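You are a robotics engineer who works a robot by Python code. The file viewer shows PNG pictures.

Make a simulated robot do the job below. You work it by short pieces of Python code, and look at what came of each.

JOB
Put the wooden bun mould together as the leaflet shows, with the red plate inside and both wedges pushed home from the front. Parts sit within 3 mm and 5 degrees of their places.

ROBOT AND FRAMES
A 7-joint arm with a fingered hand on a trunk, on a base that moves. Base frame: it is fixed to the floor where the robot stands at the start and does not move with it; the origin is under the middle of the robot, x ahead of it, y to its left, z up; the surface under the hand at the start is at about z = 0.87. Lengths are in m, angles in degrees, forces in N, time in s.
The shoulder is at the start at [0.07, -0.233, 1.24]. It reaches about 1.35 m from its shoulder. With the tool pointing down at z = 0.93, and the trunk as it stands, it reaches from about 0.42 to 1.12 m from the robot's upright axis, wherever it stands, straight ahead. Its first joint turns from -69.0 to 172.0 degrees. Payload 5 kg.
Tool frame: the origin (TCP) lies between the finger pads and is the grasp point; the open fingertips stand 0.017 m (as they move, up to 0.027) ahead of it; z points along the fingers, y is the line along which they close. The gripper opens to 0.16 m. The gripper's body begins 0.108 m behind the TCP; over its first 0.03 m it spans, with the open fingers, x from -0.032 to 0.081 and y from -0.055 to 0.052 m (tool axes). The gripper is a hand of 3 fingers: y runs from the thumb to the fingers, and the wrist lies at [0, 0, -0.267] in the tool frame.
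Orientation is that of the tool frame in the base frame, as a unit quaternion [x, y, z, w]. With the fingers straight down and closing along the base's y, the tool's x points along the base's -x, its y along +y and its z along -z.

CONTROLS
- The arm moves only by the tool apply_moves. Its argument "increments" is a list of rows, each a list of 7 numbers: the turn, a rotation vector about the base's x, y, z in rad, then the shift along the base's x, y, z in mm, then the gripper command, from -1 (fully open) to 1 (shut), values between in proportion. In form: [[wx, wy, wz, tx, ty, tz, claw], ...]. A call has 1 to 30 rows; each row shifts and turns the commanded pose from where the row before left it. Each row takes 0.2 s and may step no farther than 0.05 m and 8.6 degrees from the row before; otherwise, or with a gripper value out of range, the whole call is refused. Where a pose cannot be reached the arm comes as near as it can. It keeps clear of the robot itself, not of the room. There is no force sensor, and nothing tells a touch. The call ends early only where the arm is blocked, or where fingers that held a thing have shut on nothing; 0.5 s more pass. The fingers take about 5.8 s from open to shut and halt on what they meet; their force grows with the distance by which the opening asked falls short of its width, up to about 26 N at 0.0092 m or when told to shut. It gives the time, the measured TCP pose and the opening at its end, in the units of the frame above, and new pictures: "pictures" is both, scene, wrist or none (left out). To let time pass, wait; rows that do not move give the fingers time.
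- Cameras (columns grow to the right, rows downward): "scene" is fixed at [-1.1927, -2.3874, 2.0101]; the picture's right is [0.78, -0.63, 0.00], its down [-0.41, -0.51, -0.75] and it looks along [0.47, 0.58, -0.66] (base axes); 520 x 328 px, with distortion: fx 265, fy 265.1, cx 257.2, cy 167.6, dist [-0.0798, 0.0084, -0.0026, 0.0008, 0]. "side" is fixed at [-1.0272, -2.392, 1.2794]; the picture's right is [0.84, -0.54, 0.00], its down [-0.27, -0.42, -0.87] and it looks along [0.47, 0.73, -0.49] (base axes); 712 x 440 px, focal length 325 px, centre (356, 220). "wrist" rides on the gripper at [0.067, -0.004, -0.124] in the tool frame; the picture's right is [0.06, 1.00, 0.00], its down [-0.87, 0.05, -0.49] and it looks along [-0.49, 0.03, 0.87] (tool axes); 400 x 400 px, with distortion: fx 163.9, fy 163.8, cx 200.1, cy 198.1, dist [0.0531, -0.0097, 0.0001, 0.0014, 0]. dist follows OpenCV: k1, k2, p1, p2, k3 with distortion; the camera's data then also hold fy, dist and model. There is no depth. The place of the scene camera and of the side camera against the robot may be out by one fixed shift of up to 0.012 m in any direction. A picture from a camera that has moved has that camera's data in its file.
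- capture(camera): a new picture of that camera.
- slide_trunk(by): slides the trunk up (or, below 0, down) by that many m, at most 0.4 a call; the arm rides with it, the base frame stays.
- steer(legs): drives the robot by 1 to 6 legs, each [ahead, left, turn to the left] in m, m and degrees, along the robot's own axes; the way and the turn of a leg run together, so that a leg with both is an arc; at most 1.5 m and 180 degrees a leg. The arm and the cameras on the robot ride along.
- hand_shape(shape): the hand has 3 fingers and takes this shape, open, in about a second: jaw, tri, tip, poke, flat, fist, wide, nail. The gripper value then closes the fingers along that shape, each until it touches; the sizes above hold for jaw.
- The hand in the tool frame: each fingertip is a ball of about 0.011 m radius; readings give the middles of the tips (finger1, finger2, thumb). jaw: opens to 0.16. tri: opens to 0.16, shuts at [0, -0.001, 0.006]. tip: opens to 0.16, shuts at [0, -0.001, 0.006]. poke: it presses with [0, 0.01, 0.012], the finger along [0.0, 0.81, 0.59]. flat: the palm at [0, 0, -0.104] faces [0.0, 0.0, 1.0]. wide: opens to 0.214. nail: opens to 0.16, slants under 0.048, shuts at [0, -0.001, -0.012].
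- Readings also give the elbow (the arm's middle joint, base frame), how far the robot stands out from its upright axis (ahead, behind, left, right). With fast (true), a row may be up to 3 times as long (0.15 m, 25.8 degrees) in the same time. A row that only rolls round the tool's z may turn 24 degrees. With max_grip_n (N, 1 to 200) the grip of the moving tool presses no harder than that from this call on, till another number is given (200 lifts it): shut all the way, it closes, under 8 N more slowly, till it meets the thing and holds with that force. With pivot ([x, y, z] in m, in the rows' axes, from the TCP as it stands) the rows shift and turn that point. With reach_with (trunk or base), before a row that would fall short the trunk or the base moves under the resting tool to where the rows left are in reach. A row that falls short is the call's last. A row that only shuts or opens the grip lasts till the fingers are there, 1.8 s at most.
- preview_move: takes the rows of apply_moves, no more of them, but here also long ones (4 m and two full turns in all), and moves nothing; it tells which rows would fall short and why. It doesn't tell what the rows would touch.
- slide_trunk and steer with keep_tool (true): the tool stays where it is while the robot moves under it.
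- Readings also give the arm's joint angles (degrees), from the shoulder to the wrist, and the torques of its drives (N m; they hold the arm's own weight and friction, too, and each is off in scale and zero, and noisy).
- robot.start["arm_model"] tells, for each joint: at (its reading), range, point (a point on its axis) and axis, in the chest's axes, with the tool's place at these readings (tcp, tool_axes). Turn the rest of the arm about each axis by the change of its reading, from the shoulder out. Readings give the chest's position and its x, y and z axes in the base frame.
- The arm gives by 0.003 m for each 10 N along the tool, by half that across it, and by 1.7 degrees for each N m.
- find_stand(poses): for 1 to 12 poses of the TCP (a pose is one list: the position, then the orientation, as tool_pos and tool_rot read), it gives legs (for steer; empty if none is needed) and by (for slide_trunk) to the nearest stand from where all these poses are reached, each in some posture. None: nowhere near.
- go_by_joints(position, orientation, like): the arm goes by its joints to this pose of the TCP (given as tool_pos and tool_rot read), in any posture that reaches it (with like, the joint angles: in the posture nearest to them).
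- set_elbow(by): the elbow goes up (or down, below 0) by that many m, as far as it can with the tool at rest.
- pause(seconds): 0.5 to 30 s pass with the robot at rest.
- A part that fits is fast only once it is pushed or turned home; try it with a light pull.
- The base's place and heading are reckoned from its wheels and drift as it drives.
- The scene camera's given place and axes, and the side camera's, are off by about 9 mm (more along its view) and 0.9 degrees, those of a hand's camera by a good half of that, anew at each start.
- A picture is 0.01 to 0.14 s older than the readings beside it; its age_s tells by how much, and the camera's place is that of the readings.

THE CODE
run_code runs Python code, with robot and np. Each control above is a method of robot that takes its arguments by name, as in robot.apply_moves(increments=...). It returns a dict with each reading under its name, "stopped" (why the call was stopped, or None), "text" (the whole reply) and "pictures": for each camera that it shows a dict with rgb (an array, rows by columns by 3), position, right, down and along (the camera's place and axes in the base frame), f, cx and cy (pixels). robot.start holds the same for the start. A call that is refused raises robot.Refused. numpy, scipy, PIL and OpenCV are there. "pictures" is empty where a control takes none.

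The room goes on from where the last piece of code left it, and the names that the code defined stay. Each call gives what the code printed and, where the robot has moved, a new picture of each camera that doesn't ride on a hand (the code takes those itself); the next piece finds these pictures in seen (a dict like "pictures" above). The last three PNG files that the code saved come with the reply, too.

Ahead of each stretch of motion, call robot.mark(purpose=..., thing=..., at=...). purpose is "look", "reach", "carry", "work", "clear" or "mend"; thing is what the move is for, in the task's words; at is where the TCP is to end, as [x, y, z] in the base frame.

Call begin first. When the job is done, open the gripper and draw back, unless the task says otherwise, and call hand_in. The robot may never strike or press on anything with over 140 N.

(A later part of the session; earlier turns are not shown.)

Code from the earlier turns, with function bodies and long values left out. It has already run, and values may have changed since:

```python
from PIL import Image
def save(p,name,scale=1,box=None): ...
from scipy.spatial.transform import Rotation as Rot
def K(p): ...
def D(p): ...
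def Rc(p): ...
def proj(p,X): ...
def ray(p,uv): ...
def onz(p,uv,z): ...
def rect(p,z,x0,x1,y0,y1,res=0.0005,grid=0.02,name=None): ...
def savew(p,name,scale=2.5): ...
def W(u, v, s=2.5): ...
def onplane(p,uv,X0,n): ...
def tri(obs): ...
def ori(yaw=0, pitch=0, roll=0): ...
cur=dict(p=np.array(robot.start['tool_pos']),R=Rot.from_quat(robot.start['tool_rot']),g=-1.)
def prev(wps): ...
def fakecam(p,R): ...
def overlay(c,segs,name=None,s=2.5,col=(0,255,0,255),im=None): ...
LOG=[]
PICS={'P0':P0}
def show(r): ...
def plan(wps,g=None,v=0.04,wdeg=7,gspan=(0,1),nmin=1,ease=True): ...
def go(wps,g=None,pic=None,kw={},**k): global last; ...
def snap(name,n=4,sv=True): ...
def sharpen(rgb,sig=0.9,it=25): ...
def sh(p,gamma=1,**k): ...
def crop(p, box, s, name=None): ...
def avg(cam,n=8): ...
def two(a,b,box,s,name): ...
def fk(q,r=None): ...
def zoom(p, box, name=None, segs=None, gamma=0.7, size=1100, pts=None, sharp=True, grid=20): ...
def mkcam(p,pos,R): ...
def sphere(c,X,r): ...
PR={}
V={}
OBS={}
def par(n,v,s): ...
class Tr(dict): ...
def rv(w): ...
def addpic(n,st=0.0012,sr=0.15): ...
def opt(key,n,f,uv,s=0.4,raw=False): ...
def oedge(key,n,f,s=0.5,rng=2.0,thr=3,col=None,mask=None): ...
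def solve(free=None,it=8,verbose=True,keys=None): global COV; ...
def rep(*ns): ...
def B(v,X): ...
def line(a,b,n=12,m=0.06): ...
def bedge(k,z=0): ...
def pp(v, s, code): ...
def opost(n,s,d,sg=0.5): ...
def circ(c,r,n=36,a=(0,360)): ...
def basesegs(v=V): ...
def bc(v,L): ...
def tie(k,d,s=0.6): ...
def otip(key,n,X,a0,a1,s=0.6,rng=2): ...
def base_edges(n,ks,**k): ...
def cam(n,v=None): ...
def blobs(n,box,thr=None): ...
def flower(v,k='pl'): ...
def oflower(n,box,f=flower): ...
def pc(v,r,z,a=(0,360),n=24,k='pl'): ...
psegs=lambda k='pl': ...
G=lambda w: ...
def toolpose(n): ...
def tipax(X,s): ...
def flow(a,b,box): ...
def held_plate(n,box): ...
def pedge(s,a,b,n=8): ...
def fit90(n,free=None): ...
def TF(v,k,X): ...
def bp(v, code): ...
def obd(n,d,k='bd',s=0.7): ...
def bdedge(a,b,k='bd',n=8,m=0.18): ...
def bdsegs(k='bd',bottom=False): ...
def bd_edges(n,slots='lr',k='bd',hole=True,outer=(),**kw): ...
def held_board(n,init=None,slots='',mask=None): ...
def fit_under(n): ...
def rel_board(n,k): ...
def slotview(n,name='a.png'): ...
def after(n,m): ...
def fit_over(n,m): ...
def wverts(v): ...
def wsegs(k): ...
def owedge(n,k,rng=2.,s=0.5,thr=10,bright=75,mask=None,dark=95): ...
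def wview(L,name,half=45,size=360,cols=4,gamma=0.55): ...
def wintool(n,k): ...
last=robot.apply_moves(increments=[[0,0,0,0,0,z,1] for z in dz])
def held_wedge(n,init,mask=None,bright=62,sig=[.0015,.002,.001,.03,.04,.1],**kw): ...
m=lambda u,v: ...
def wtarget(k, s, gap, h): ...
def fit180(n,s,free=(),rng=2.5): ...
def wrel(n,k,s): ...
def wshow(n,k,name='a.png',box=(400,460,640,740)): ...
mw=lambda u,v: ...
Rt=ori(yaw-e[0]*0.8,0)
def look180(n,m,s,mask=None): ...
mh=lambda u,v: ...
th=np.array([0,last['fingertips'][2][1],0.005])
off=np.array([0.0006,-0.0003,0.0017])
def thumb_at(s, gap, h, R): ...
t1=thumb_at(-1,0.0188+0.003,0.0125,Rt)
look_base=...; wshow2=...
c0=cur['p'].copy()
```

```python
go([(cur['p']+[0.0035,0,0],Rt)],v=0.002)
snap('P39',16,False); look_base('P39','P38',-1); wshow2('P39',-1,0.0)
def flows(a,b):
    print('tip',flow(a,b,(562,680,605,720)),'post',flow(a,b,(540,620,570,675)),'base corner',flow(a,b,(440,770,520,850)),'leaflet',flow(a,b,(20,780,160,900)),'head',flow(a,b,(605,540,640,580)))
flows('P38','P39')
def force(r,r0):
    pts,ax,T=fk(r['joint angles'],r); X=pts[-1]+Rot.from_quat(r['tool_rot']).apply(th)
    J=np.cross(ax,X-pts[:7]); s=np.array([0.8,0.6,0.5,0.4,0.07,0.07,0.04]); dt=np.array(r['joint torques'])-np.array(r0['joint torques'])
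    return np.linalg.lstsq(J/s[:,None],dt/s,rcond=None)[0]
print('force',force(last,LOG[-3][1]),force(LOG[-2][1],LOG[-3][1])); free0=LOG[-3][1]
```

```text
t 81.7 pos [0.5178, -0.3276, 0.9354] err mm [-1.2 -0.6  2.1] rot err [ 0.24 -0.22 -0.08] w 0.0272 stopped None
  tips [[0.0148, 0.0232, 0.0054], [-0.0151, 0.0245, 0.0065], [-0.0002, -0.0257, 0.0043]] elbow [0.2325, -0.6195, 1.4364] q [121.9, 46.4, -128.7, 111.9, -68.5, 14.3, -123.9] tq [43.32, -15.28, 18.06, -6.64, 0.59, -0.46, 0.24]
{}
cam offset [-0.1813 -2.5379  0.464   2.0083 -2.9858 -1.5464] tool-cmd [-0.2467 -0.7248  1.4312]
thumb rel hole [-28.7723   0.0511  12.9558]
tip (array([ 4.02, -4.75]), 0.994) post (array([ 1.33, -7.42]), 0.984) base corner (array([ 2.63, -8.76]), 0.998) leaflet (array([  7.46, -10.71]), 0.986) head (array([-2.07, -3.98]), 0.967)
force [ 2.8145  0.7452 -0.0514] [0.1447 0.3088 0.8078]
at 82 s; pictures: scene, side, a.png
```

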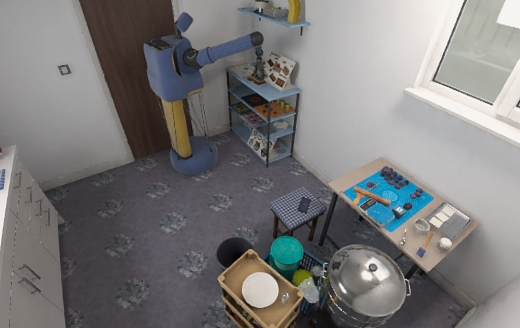

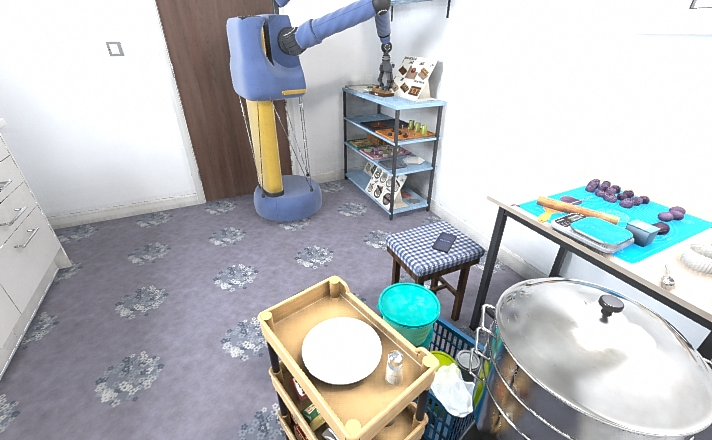

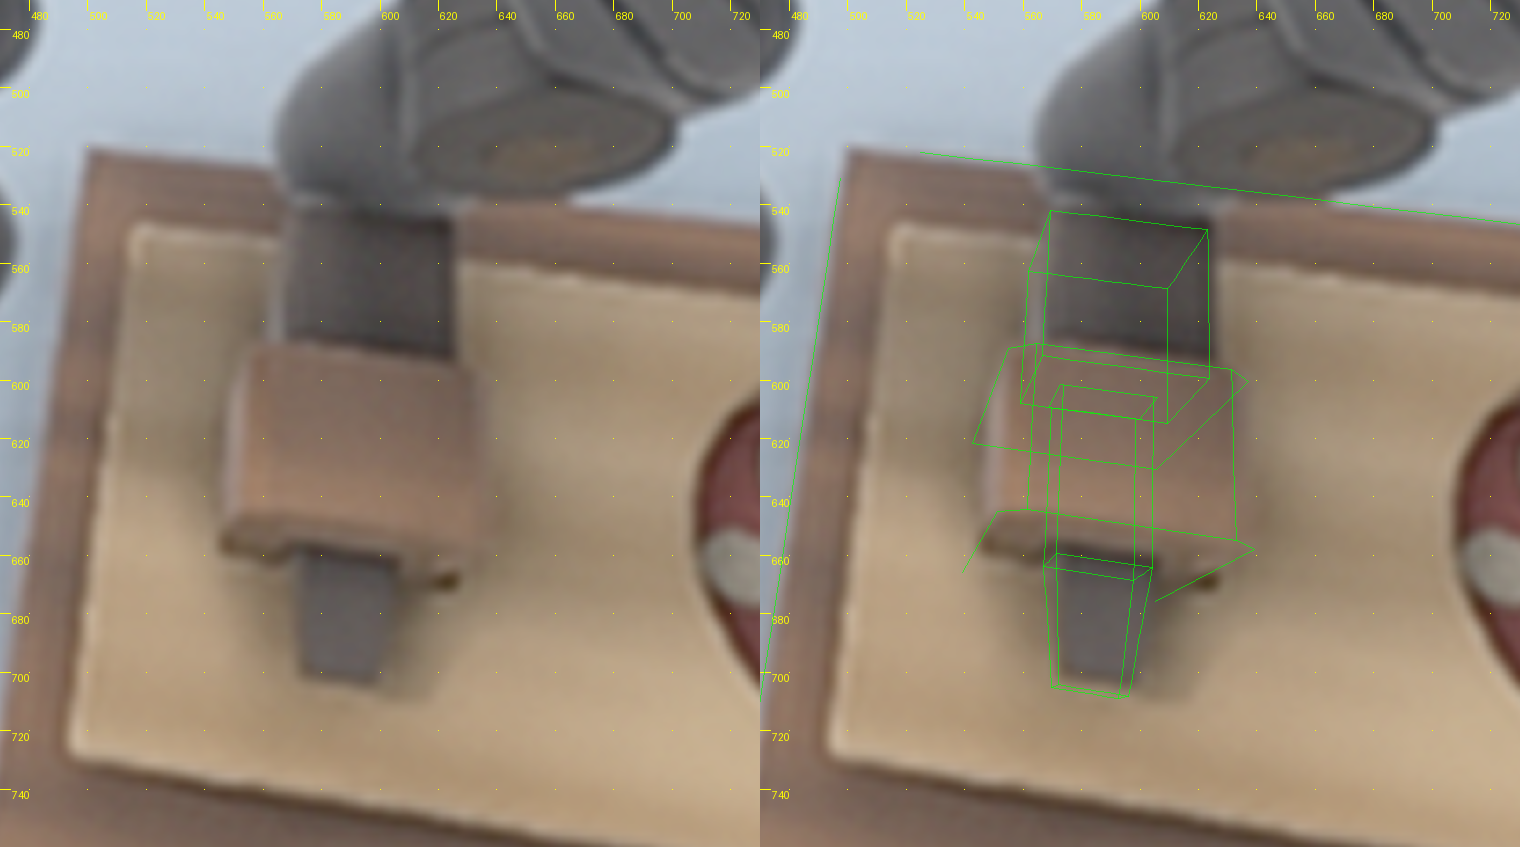

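```python
go([(cur['p']+[0.0016,0,0],Rt)],v=0.002)
snap('P40',16,False); look_base('P40','P39',-1); wshow2('P40',-1,0.0); flows('P39','P40'); print('force',force(last,free0))
```

```text
t 82.4 pos [0.5191, -0.3271, 0.9335] err mm [-1.5 -0.1  0.2] rot err [ 0.24 -0.22  0.03] w 0.0274 stopped None
  tips [[0.0148, 0.0232, 0.0054], [-0.0151, 0.0245, 0.0065], [-0.0002, -0.0257, 0.0043]] elbow [0.2325, -0.6191, 1.4345] q [121.8, 46.2, -128.7, 111.6, -68.5, 14.3, -124.0] tq [45.79, -13.36, 18.44, -5.98, 0.42, -0.41, 0.22]
{'P40bd2oKLKR': 1.0}
cam offset [ -1.6512  -2.3235  -1.462    1.3552  -3.7312 -10.5336] tool-cmd [-1.8246  0.1919  0.0008]
thumb rel hole [-28.5558   0.9848  11.5485]
tip (array([-1.55, -0.59]), 0.998) post (array([-1.9 , -0.45]), 0.992) base corner (array([-0.76,  1.53]), 0.998) leaflet (array([-1.14, -9.37]), 0.988) head (array([-1.68, -1.32]), 0.997)
force [2.3001 0.2206 2.2097]
at 82 s; pictures: scene, side, a.png
```

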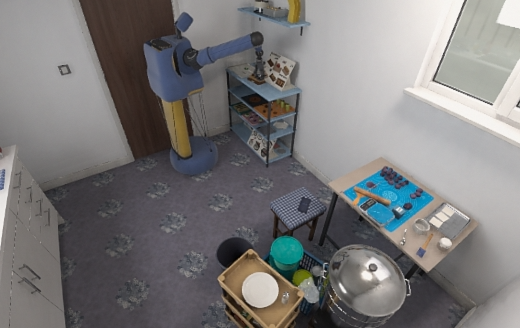

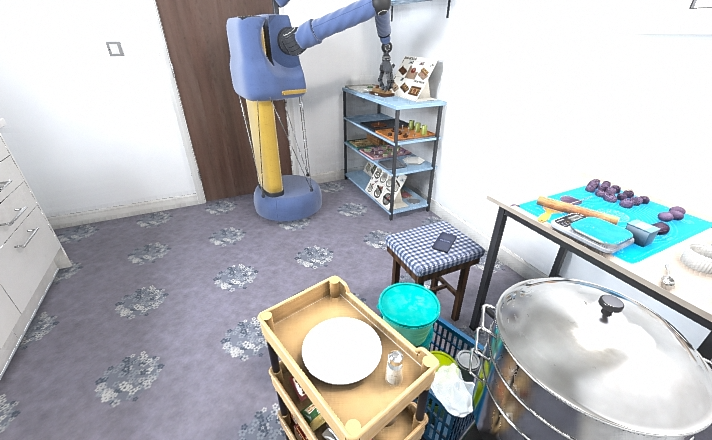

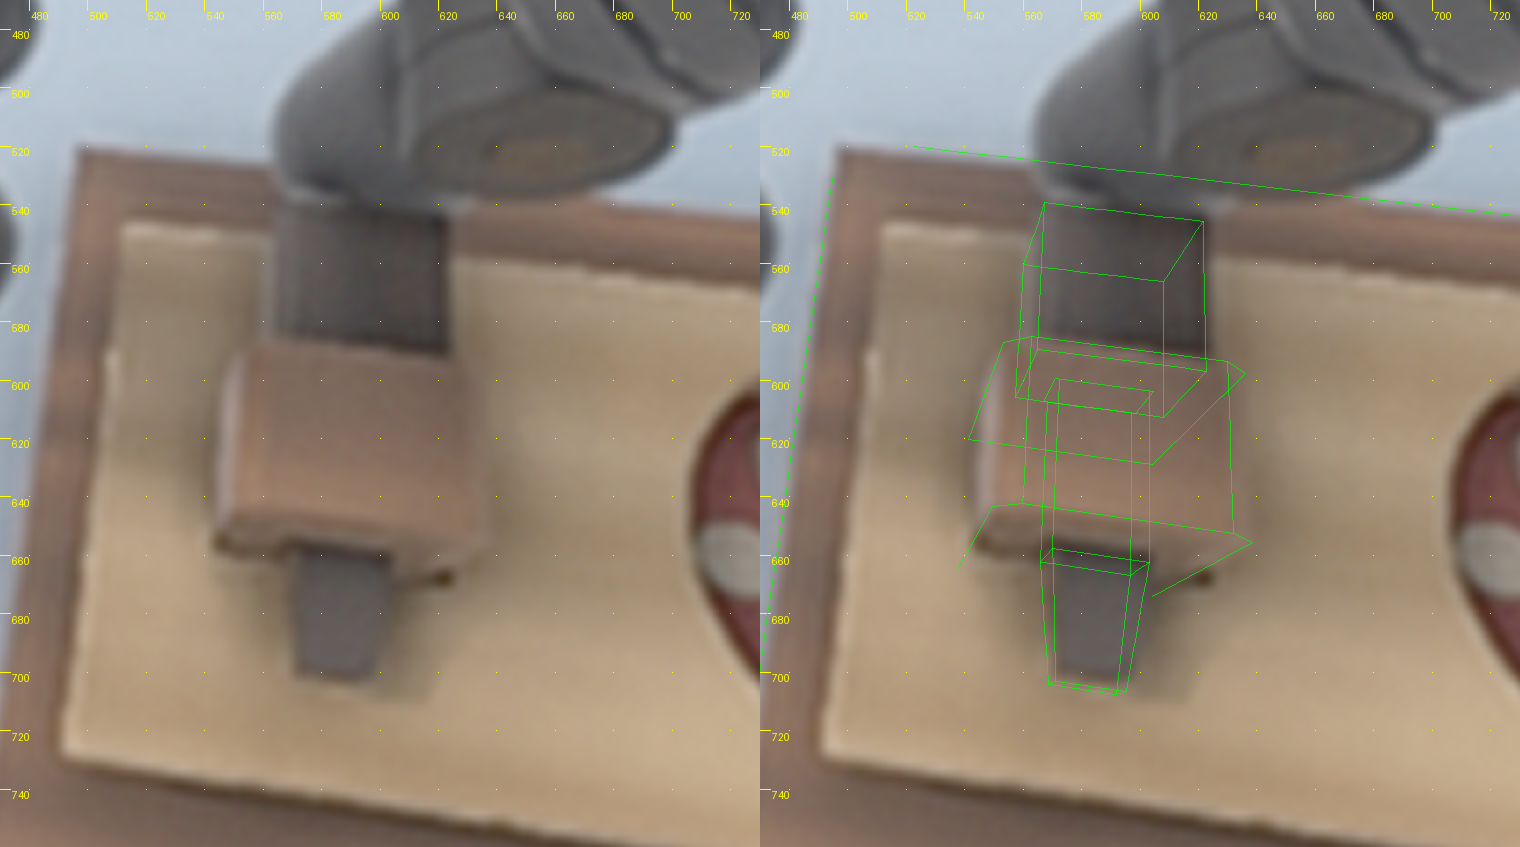

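```python
ARCH=dict(OBS); VOLD={k:v.copy() for k,v in V.items()}; OBS.clear()
def rebase(n,c,s,fit=None):
    PR['c'+n]=(np.array(c),np.array([.0002,.0002,.001,.002,.002,.0005])); V['c'+n]=np.array(c)
    PR['base']=(V['base'].copy(),np.array([.005,.005,1e-5,.05])); PR['bd2']=(V['bd2'].copy(),np.array([.005,.005,1e-5,.05]))
    for k in list(OBS):
        if not k.startswith(n): OBS.pop(k)
    OBS['bdtie']=lambda v:(v['bd2']-v['base'])[[0,1,3]]/np.array([.0003,.0003,.003])
    (fit or fit180)(n,s,['base','bd2'],rng=3.5); (fit or fit180)(n,s,['base','bd2']); rep('base','bd2')
rebase('P40',(V['cP37']+V['cP38']+V['cP35'])/3,-1)
p,R=toolpose('P40'); off=p-cur['p']; print(off*1000)
byaw=np.degrees(V['base'][3])
def H(s,x,y,h): return B(V,[-V['post'][1]+x,s*V['post'][0]+y,0.0224+h])
def boxdist(X,s):
    q=(X-H(s,0,0,0))@rv([0,0,V['base'][3]]); f=lambda lo,hi:np.linalg.norm(np.maximum(np.maximum(np.array(lo)-q,q-np.array(hi)),0))
    return min(f([0,-.012,0],[.016,.012,.022]),f([-.0165,-.0083,0],[0,.0083,.019]))
off[2]=0.0008
Rg=ori(157.4+byaw,0); tg=H(-1,-0.0107,0,0.0142)-Rg.apply([0.0075,-0.0003,0.0056])-off
R1=ori(181,0); R2=ori(171,0)
wps=[(H(-1,-0.0325,0.004,0.013)-R1.apply(th)-off,R1),(H(-1,-0.026,0.023,0.014)-R2.apply(th)-off,R2),(tg,Rg)]
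def check(wps,s,tips,**k):
    rows,_,_,_=plan(wps,**k); p,R=cur['p']+off,cur['R']
    for r in rows:
        p=p+np.array(r[3:6])/1000; R=Rot.from_rotvec(r[:3])*R; print(np.round([boxdist(R.apply(t)+p,s)*1000-11.3 for t in tips],1),end=' ')
    print()
check(wps,-1,last['fingertips'],v=0.008)
go(wps,v=0.008); snap('P41',16); look_base('P41','P40',-1); wshow2('P41',-1,0,box=(380,440,660,720))
p,R=toolpose('P41'); print('pinch mid',(R.apply([0.0075,-0.0003,0.0056])+p-H(-1,0,0,0))*1000)
```

```text
{'bdtie': 1.1}
{'bdtie': 1.1}
base [ 554.3 -242.7  894.5   23.2] +- [0.4 0.4 0.  1.5]
bd2 [ 554.7 -242.5  916.9   25.8] +- [0.3 0.4 0.  1.9]
[ 0.4257 -0.5977  0.3009]
[25.8 37.6  4.1] [22.5 35.3  3.9] [12.3 27.8  4.5] [ 6.8 23.4  6.5] [ 5.  17.5  6.8] [ 4.9 14.   5.2] 
t 84.1 pos [0.5279, -0.2994, 0.9368] err mm [-1.6  0.6  0.9] rot err [-0.15 -0.2   0.07] w 0.0275 stopped None
  tips [[0.0148, 0.0232, 0.0054], [-0.0151, 0.0245, 0.0065], [-0.0002, -0.0257, 0.0043]] elbow [0.2529, -0.602, 1.4363] q [119.8, 44.0, -125.7, 110.7, -69.7, 14.2, -96.1] tq [44.36, -11.65, 17.1, -5.59, -0.12, 0.17, 0.12]
{'P41bd2oKLKR': 1.2, 'P41bd2oFRFL': 9.3}
cam offset [-1.4974 -2.1745 -0.5391  2.4291 -4.3709 -0.6767] tool-cmd [ 0.3765 -0.2123  0.2496]
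thumb rel hole [-8.0149 26.3406 14.2929]
pinch mid [-10.7201   0.1313  13.6857]
at 84 s; pictures: scene, side, P41.png, a.png
```

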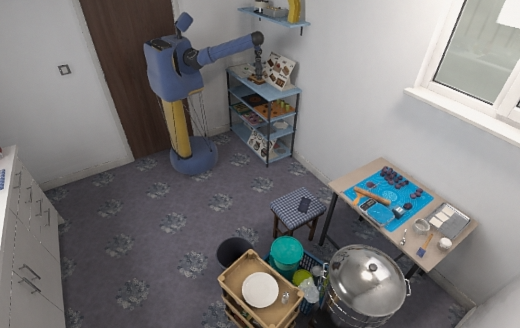

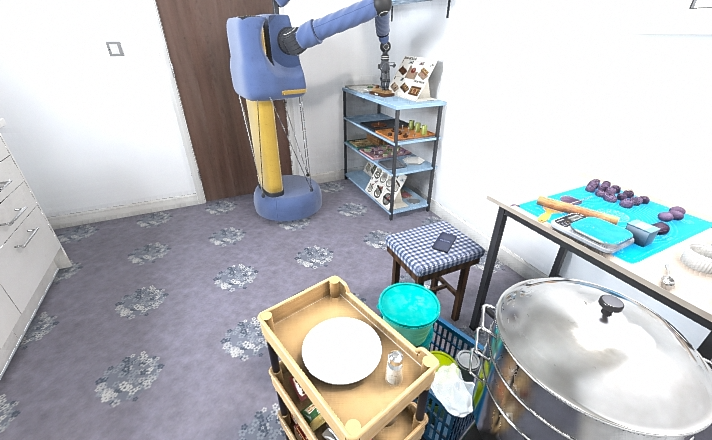

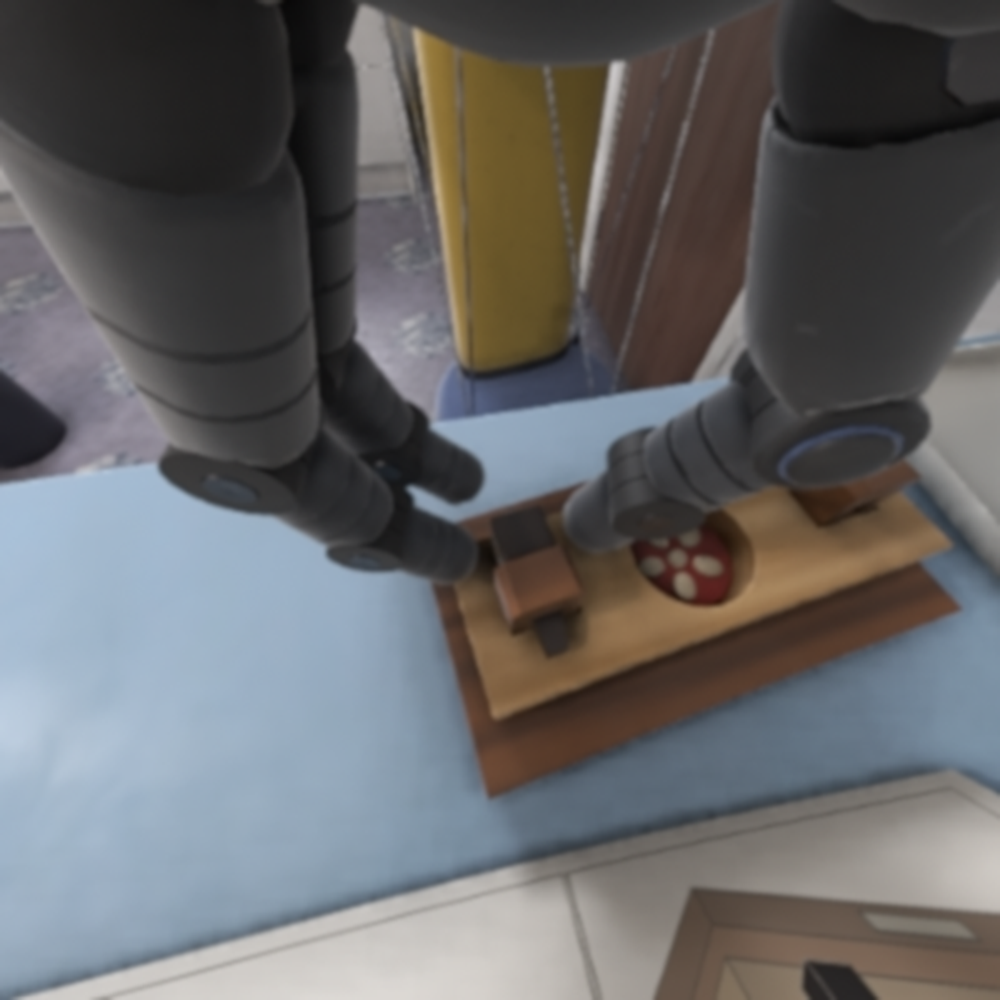

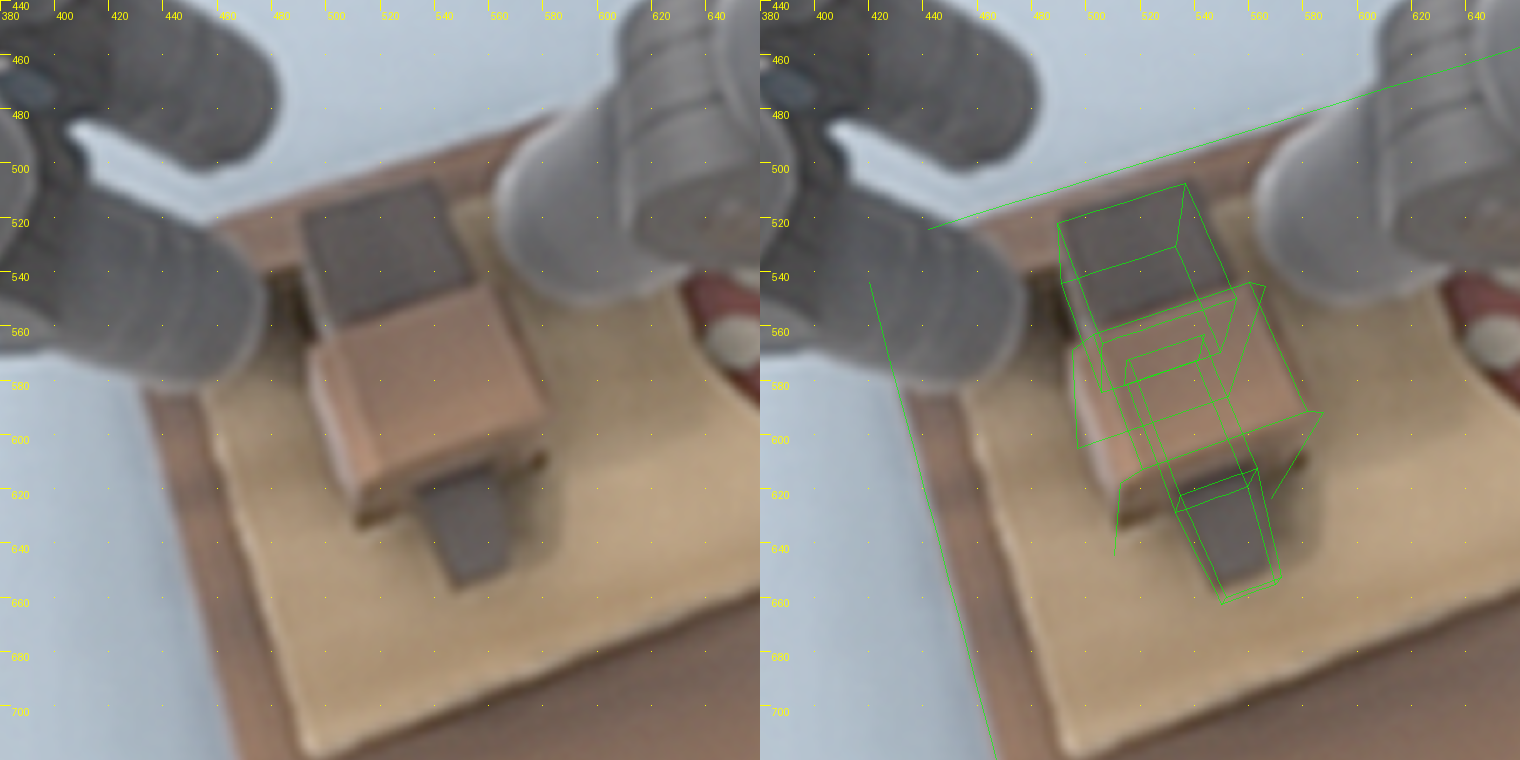

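```python
last=robot.apply_moves(increments=[[0,0,0,0,0,0,1]]*2,max_grip_n=6); cur['g']=1.; show(last)
snap('P42',16,False)
ax=np.array([np.cos(V['base'][3]),np.sin(V['base'][3]),0])
go([(cur['p']-0.0024*ax,Rg)],v=0.0012); snap('P43',16,False)
def flows2(a,b):
    print('tip',flow(a,b,(535,630,580,665)),'post',flow(a,b,(497,595,528,645)),'base corner',flow(a,b,(460,740,540,810)),'leaflet',flow(a,b,(520,840,620,920)),'head',flow(a,b,(500,500,540,540)))
flows2('P41','P42'); flows2('P42','P43')
Image.fromarray(np.hstack([zoom(PICS[n],(440,470,620,690),size=540,gamma=0.55) for n in ('P41','P42','P43')])).save('a.png')
```

```text
t 85.7 pos [0.528, -0.2994, 0.9369] err mm [-1.5  0.6  1. ] rot err [-0.13 -0.09  0.07] w 0.0069 stopped None
  tips [[0.0152, 0.0182, 0.0076], [-0.0147, 0.0073, 0.0045], [0.0005, -0.0149, 0.0053]] elbow [0.2529, -0.602, 1.4363] q [119.8, 44.0, -125.6, 110.6, -69.7, 14.3, -96.2] tq [45.65, -11.5, 17.54, -5.27, -0.5, 0.07, 0.28]
t 86.6 pos [0.5268, -0.3002, 0.9386] err mm [-0.3 -0.2  2.7] rot err [-0.13 -0.09  0.07] w 0.0064 stopped None
  tips [[0.0152, 0.0182, 0.0076], [-0.0147, 0.0073, 0.0045], [0.0005, -0.0149, 0.0053]] elbow [0.2524, -0.6046, 1.4313] q [119.8, 44.2, -125.6, 111.0, -69.8, 14.2, -96.0] tq [44.93, -12.3, 17.17, -5.16, -0.54, 0.23, 0.13]
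tip (array([ 2.48, -4.13]), 0.99) post (array([-0.42, -1.64]), 0.979) base corner (array([-0.15, -0.73]), 1.0) leaflet (array([-0.32, -0.65]), 0.999) head (array([-19.42,   5.29]), 0.965)
tip (array([0.18, 0.95]), 0.991) post (array([3.38, 7.5 ]), 0.992) base corner (array([3.  , 8.39]), 0.996) leaflet (array([3.72, 8.88]), 0.998) head (array([1.34, 0.88]), 0.949)
at 87 s; pictures: scene, side, a.png
```

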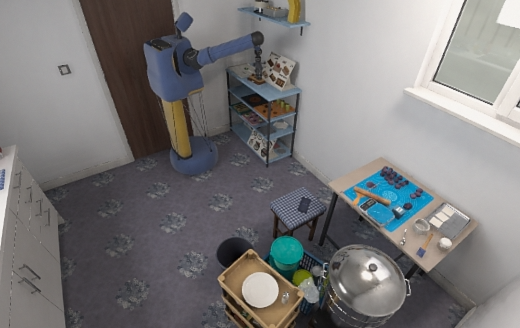

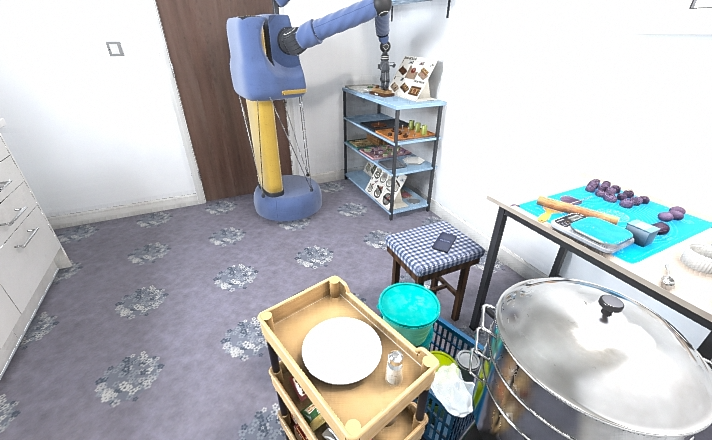

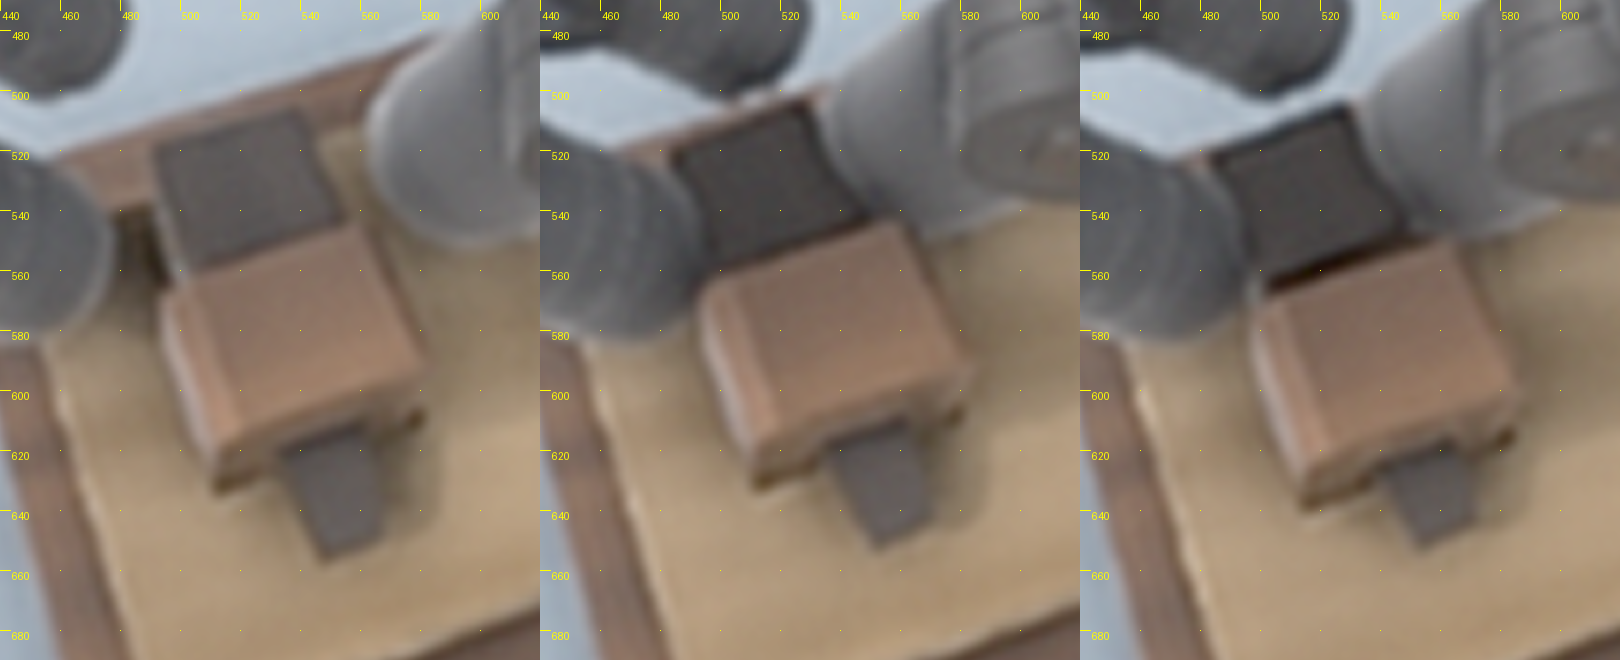

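```python
def boxdist(X,s):
    q=(X-H(s,0,0,0))@rv([0,0,V['base'][3]]); f=lambda lo,hi:np.linalg.norm(np.maximum(np.maximum(np.array(lo)-q,q-np.array(hi)),0))
    return min(f([0,-.012,0],[.016,.012,.022]),f([-.020,-.0095,0],[0,.0095,.019]),f([0,-.004,0],[.028,.004,.005]))
off=np.array([0.0004,-0.0002,0.0006])
Rsq=Rot.from_euler('y',-4.7,degrees=True)*ori(90+byaw,0)
def sqpos(s): return H(s,0.001,0,0.01625)-Rsq.apply([0,-0.0004,0.0053])-off
robot.mark(purpose='work',thing='first wedge',at=[float(x) for x in sqpos(-1)])
go([(cur['p'],Rg)],g=G(0.047))
c0=cur['p'].copy(); ts=sqpos(-1)
wps=[(c0+(ts-c0)*0.85,Rot.from_euler('y',-2.5,degrees=True)*ori(130,0)),(ts,Rsq)]
check(wps,-1,last['fingertips'],v=0.008)
go(wps,v=0.008); snap('P44',16)
def fitside(n,s,free=(),rng=2.5):
    hand=lambda u,v:(v>592)|((v<385)&(u>375)&(u<740))
    for i in range(2):
        base_edges(n,'FK'+('R' if s<0 else ''),mask=hand,rng=rng)
        base_edges(n,'L',mask=lambda u,v:hand(u,v)&(np.abs(np.linspace(-44,44,len(u)))>38),rng=rng)
        bd_edges(n,'','bd2',hole=True,outer=[('KL','KR'),('FR','FL'),('KR','FR')],mask=hand,rng=rng,thr=8)
        solve(['c'+n]+list(free),verbose=i==1)
def look_side(n,c,s,gap):
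    addpic(n,0.0015,0.12); PR['c'+n]=(np.array(c),PR['c'+n][1]); V['c'+n]=np.array(c); fitside(n,s,rng=3.5); fitside(n,s)
    p,R=toolpose(n); print('cam offset',V['c'+n]*1000,'tool-cmd',(p-cur['p'])*1000)
    print('tips rel hole\n',((R.apply(last['fingertips'])+p-H(s,0,0,0))@rv([0,0,V['base'][3]]))*1000)
    wshow2(n,s,gap,box=(380,400,680,620))
look_side('P44',V['cP28'],-1,0.003)
```

```text
t 88.0 pos [0.5267, -0.3003, 0.9386] err mm [-0.4 -0.3  2.7] rot err [-0.13 -0.09  0.07] w 0.0464 stopped None
  tips [[0.0149, 0.0343, 0.0062], [-0.0145, 0.0342, 0.0065], [-0.0001, -0.0351, 0.0052]] elbow [0.2524, -0.6046, 1.4313] q [119.8, 44.2, -125.6, 111.0, -69.8, 14.2, -96.0] tq [45.24, -12.92, 17.42, -5.31, -0.07, 0.2, 0.19]
[13.8 17.5 11.7] [14.1 16.  10.2] [14.3 13.8  8.5] [14.2 11.   6. ] [13.4  8.2  3.1] [11.6  7.   2.3] [9.2 6.9 2.9] [6.9 6.2 4.7] [5.1 5.3 4.3] [4.  4.2 4.3] [3.5 3.5 4.5] [3.3 3.1 4.7] [3.3 3.  4.8] 
t 91.0 pos [0.547, -0.3019, 0.9388] err mm [-0.5  0.6  1. ] rot err [0.04 0.16 0.21] w 0.047 stopped None
  tips [[0.0149, 0.0343, 0.0062], [-0.0145, 0.0342, 0.0065], [-0.0001, -0.0351, 0.0052]] elbow [0.253, -0.6197, 1.4063] q [116.2, 46.5, -119.9, 110.9, -72.0, 8.5, -29.7] tq [45.2, -12.44, 18.28, -4.94, 0.07, 0.17, 0.2]
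{'P44bR': 4.4}
{'P44bR': 2.3}
cam offset [ 1.1765 -1.2921 -0.1655  3.1001  1.446   1.5116] tool-cmd [ 0.8141 -0.9618  1.3184]
tips rel hole
 [[-33.1192 -15.7264  13.3603]
 [-33.0624  13.6741  13.1041]
 [ 35.9606  -0.5787  19.7539]]
at 91 s; pictures: scene, side, P44.png, a.png
```

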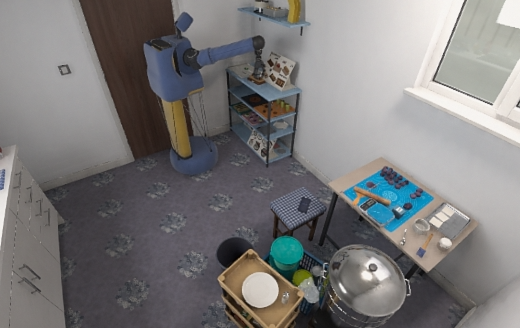

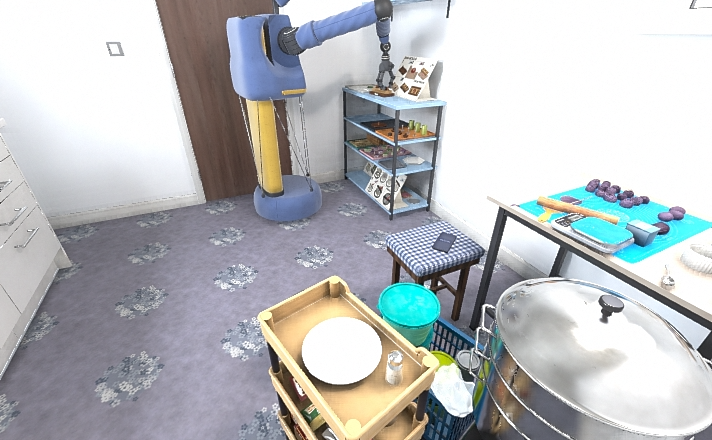

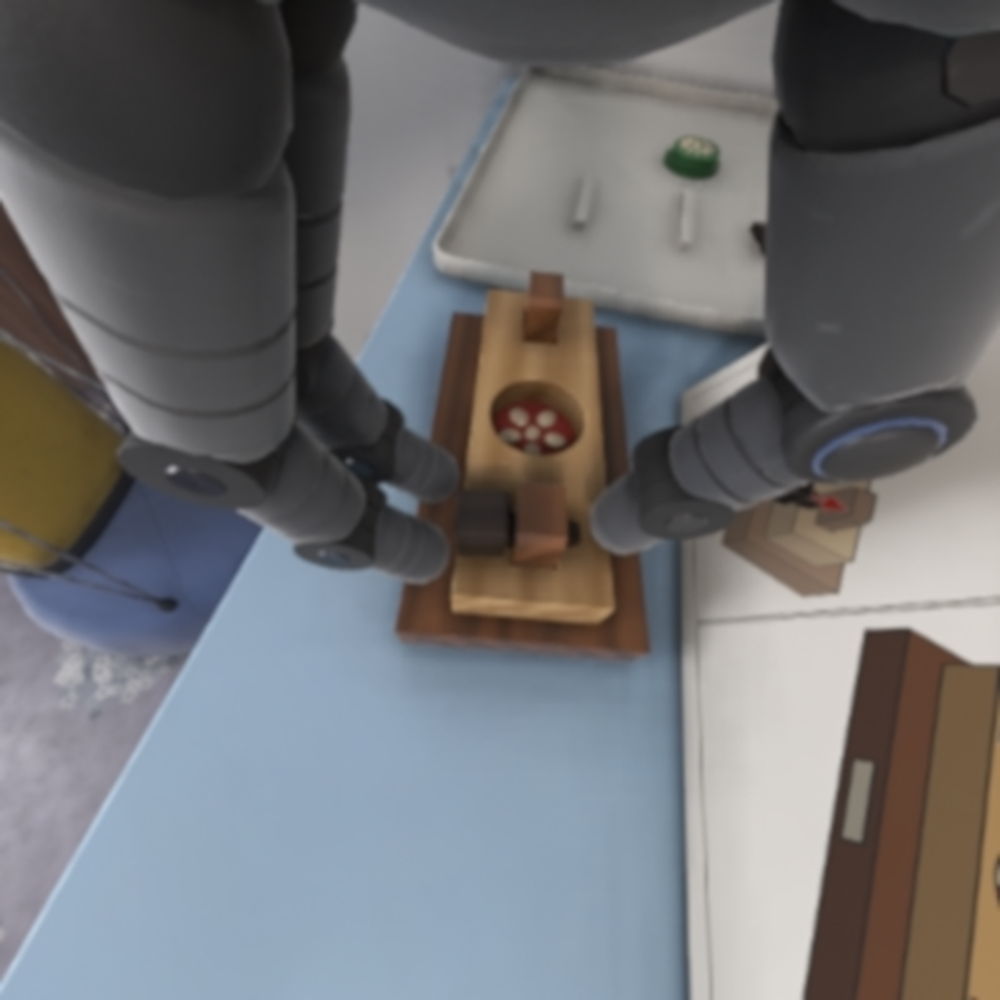

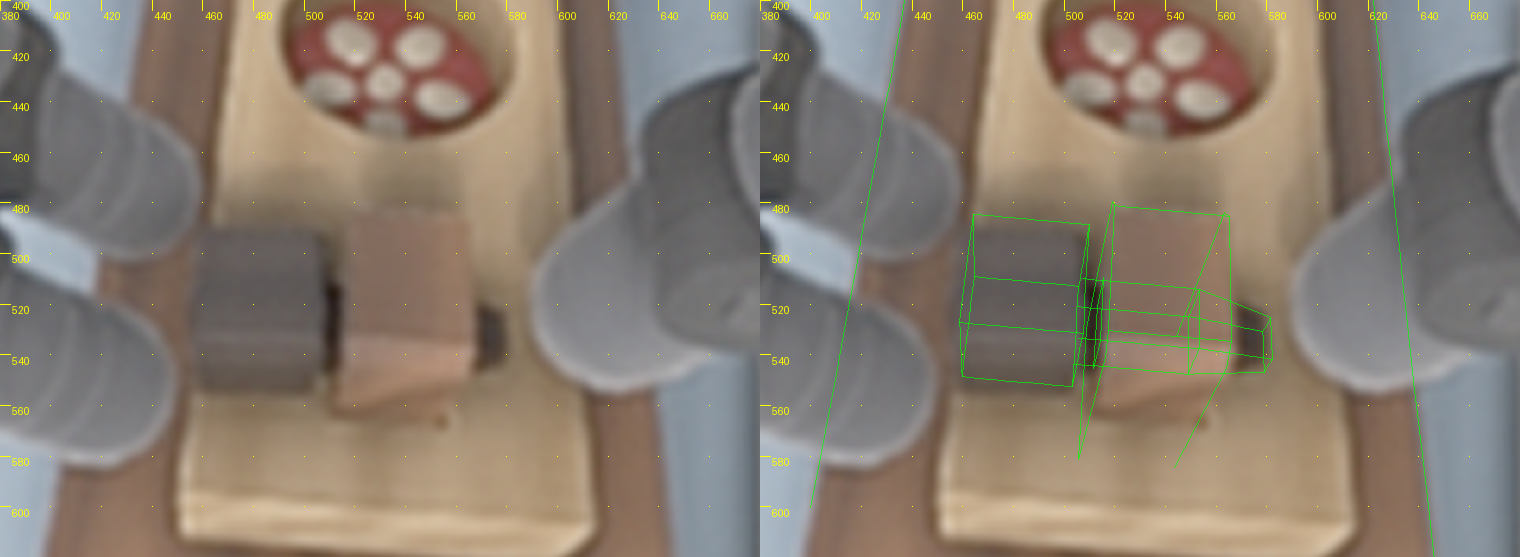

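```python
last=robot.apply_moves(increments=[[0,0,0,-0.2,0.7,-0.4,1],[0,0,0,0,0,0,1]],max_grip_n=8); cur['g']=1.; cur['p']=cur['p']+np.array([-0.2,0.7,-0.4])/1000; show(last)
snap('P45',16,False); look_side('P45',V['cP44'],-1,0.0)
```

```text
t 96.3 pos [0.547, -0.3022, 0.9386] err mm [-0.3 -0.4  1.2] rot err [0.05 0.16 0.05] w 0.0284 stopped None
  tips [[0.0151, 0.0266, 0.0062], [-0.015, 0.0234, 0.0067], [-0.0004, -0.0242, 0.0048]] elbow [0.2519, -0.6175, 1.4104] q [116.1, 46.4, -119.9, 110.8, -71.9, 8.5, -29.5] tq [46.04, -10.38, 17.99, -5.41, -0.4, -0.11, 0.12]
{'P45bR': 4.0}
{'P45bR': 2.5, 'P45bd2h': 0.9}
cam offset [ 0.7589 -2.5816 -0.5478  4.5878  2.3267  1.2747] tool-cmd [ 1.5132 -0.1585  0.7366]
tips rel hole
 [[-24.8848 -14.4205  12.9057]
 [-21.756   15.6909  12.789 ]
 [ 25.5975   1.2245  18.3482]]
at 97 s; pictures: scene, side, a.png
```

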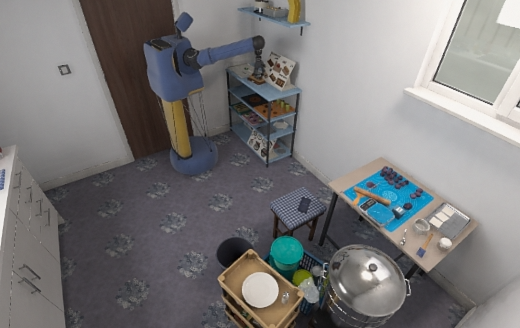

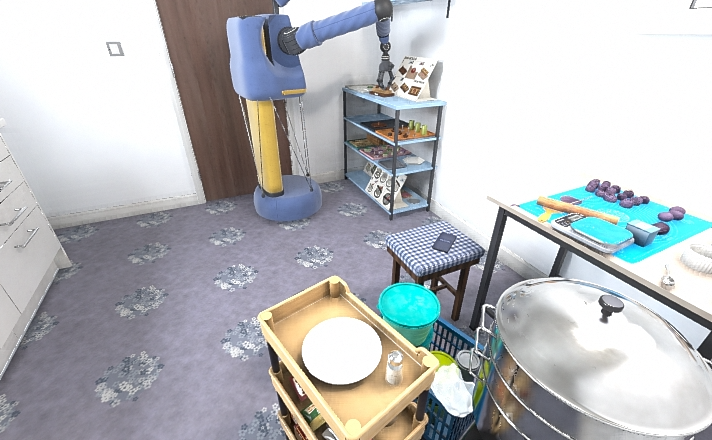

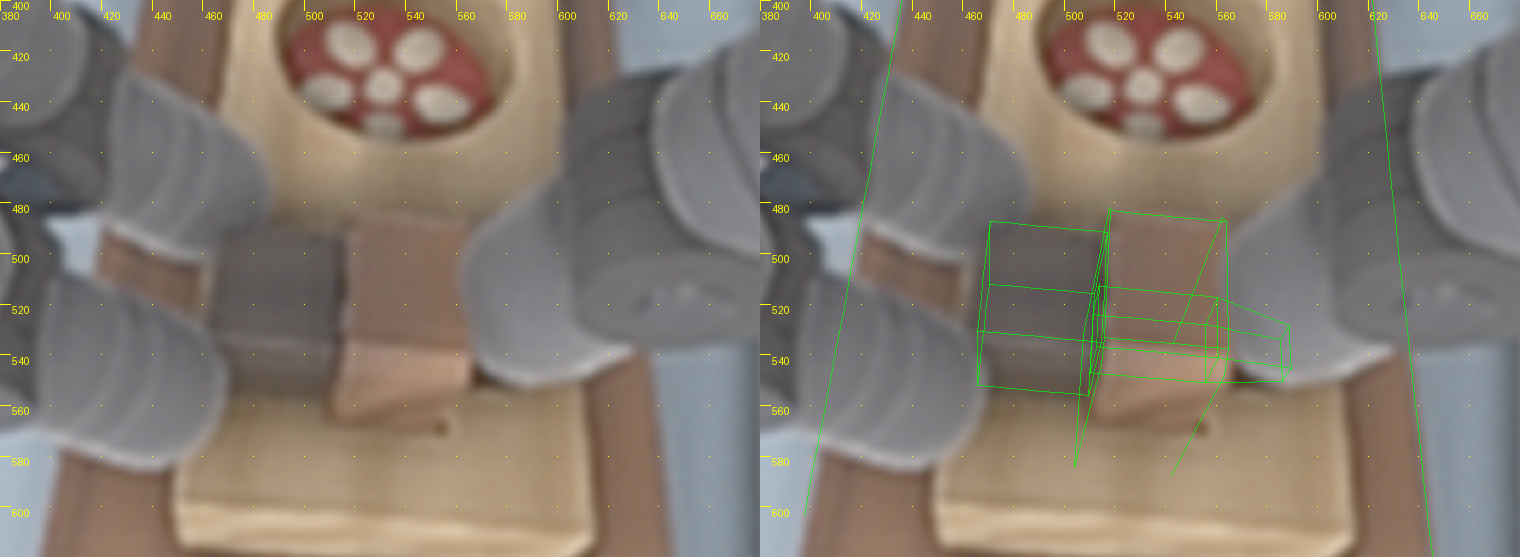

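```python
last=robot.apply_moves(increments=[[0,0,0,0,0,0,1]]*3,max_grip_n=22); show(last)
snap('P46',16,False)
Image.fromarray(np.hstack([zoom(PICS[n],(440,460,600,590),size=560,gamma=0.5) for n in ('P44','P45','P46')])).save('b.png')
for n in ('P44','P45','P46'):
    im=PICS[n]['rgb'][::-1,::-1].astype(float); print(n,np.round(im[201:207,180:230,0].mean(0)).astype(int))
```

```text
t 99.4 pos [0.5472, -0.3023, 0.9389] err mm [-0.1 -0.5  1.5] rot err [-0.02  0.08 -0.11] w 0.0252 stopped None
  tips [[0.0149, 0.028, 0.0064], [-0.0146, 0.0139, 0.0037], [-0.0005, -0.0224, 0.0042]] elbow [0.2519, -0.6175, 1.4104] q [116.1, 46.4, -119.9, 110.8, -72.0, 8.5, -29.4] tq [44.87, -10.75, 17.29, -4.63, -0.87, 0.44, 0.09]
P44 [61 59 54 48 44 43 43 44 44 45 45 45 45 44 44 44 44 44 44 44 43 40 34 28 28 38 51 63 71 74 75 75 75 76 76 78 79 81 83 85 88 92 95 97 97 94 90 86 86 88]
P45 [57 56 56 61 65 59 48 43 42 42 43 43 44 44 43 43 43 43 43 43 42 41 40 40 38 37 44 59 68 70 71 72 72 73 73 74 75 76 76 76 77 78 78 76 75 70 65 63 64 65]
P46 [64 62 63 60 51 41 38 38 39 40 40 40 40 40 40 40 40 40 40 40 39 38 38 39 50 64 69 70 70 72 72 73 74 75 76 76 76 77 76 76 75 74 72 67 63 64 65 66 68 68]
at 99 s; pictures: scene, side, b.png
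```

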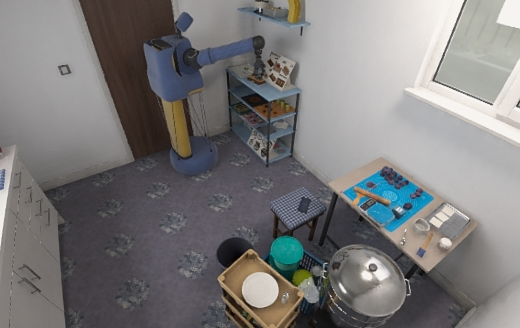

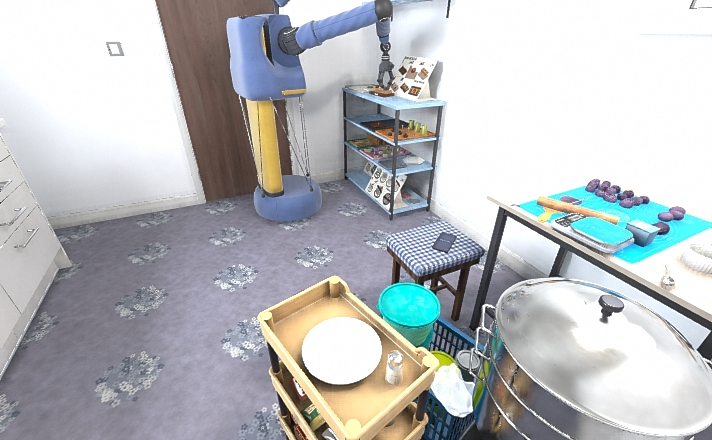

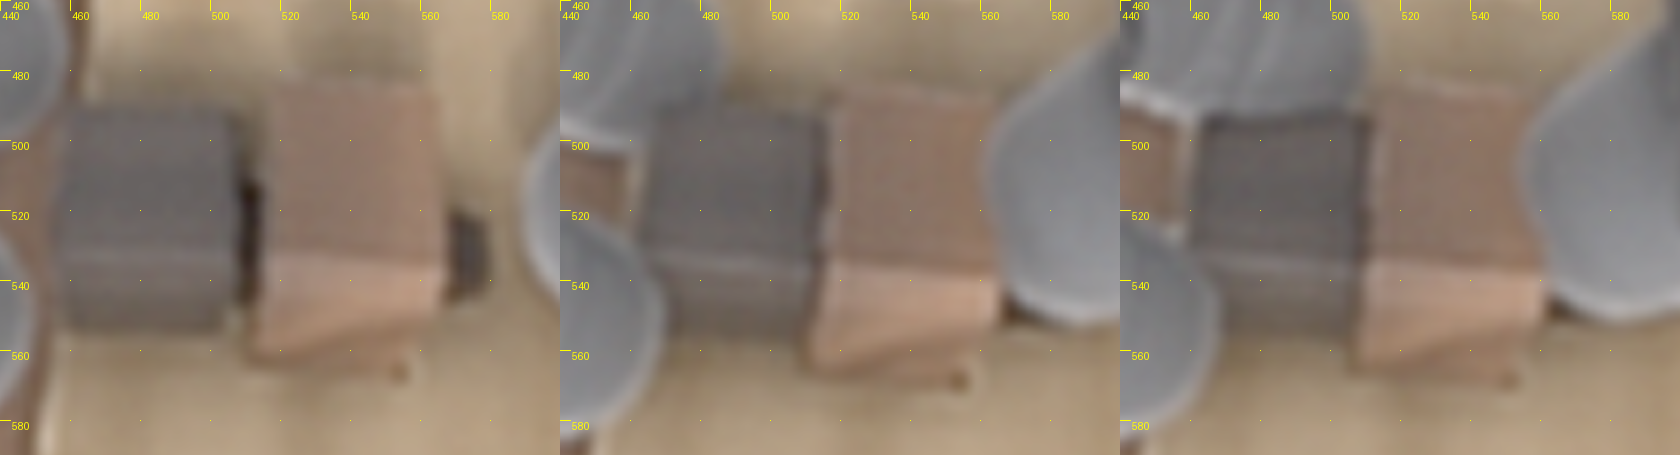

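```python
go([(cur['p'],Rsq)],g=G(0.060)); snap('P47',24,False)
for k in list(OBS): OBS.pop(k)
look_side('P47',V['cP44'],-1,0.0)
Image.fromarray(np.hstack([zoom(PICS[n],(440,460,600,590),size=800,gamma=0.5) for n in ('P44','P47')])).save('b.png')
for n in ('P44','P47'):
    im=PICS[n]['rgb'][::-1,::-1].astype(float); print(n,np.round(im[201:207,178:235,0].mean(0)).astype(int))
```

```text
t 100.8 pos [0.5472, -0.3019, 0.9372] err mm [-0.1 -0.1 -0.2] rot err [-0.04  0.08  0.21] w 0.0606 stopped None
  tips [[0.0151, 0.04, 0.0074], [-0.0148, 0.0419, 0.0061], [0.0, -0.0409, 0.0047]] elbow [0.2502, -0.6195, 1.4057] q [116.2, 46.5, -119.9, 110.9, -71.9, 8.5, -29.6] tq [45.36, -11.82, 18.34, -4.71, 0.02, 0.06, 0.16]
{'P47bR': 3.9, 'P47bd2oFRFL': 0.9, 'P47bd2oKRFR': 1.0}
{'P47bR': 2.3}
cam offset [ 1.2473 -2.3118 -0.3363  4.6738  1.6754  2.172 ] tool-cmd [ 1.5135 -0.4399  1.0207]
tips rel hole
 [[-38.1006 -14.8439  10.8942]
 [-40.2752  15.0393  12.1499]
 [ 42.235    0.6976  20.1003]]
P44 [63 62 61 59 54 48 44 43 43 44 44 45 45 45 45 44 44 44 44 44 44 44 43 40 34 28 28 38 51 63 71 74 75 75 75 76 76 78 79 81 83 85 88 92 95 97 97 94 90 86 86 88 91
 94 96 97 96]
P47 [ 76  74  74  73  73  76  75  62  49  45  46  46  47  48  48  48  47  47  46  47  46  46  45  43  42  39  36  42  58  70  74  76  78  78  80  80  82  84  85
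  88  90  92  96  98 102 103 103 100  95  92  94  98 104 108 113 117 119]
at 101 s; pictures: scene, side, a.png, b.png
```

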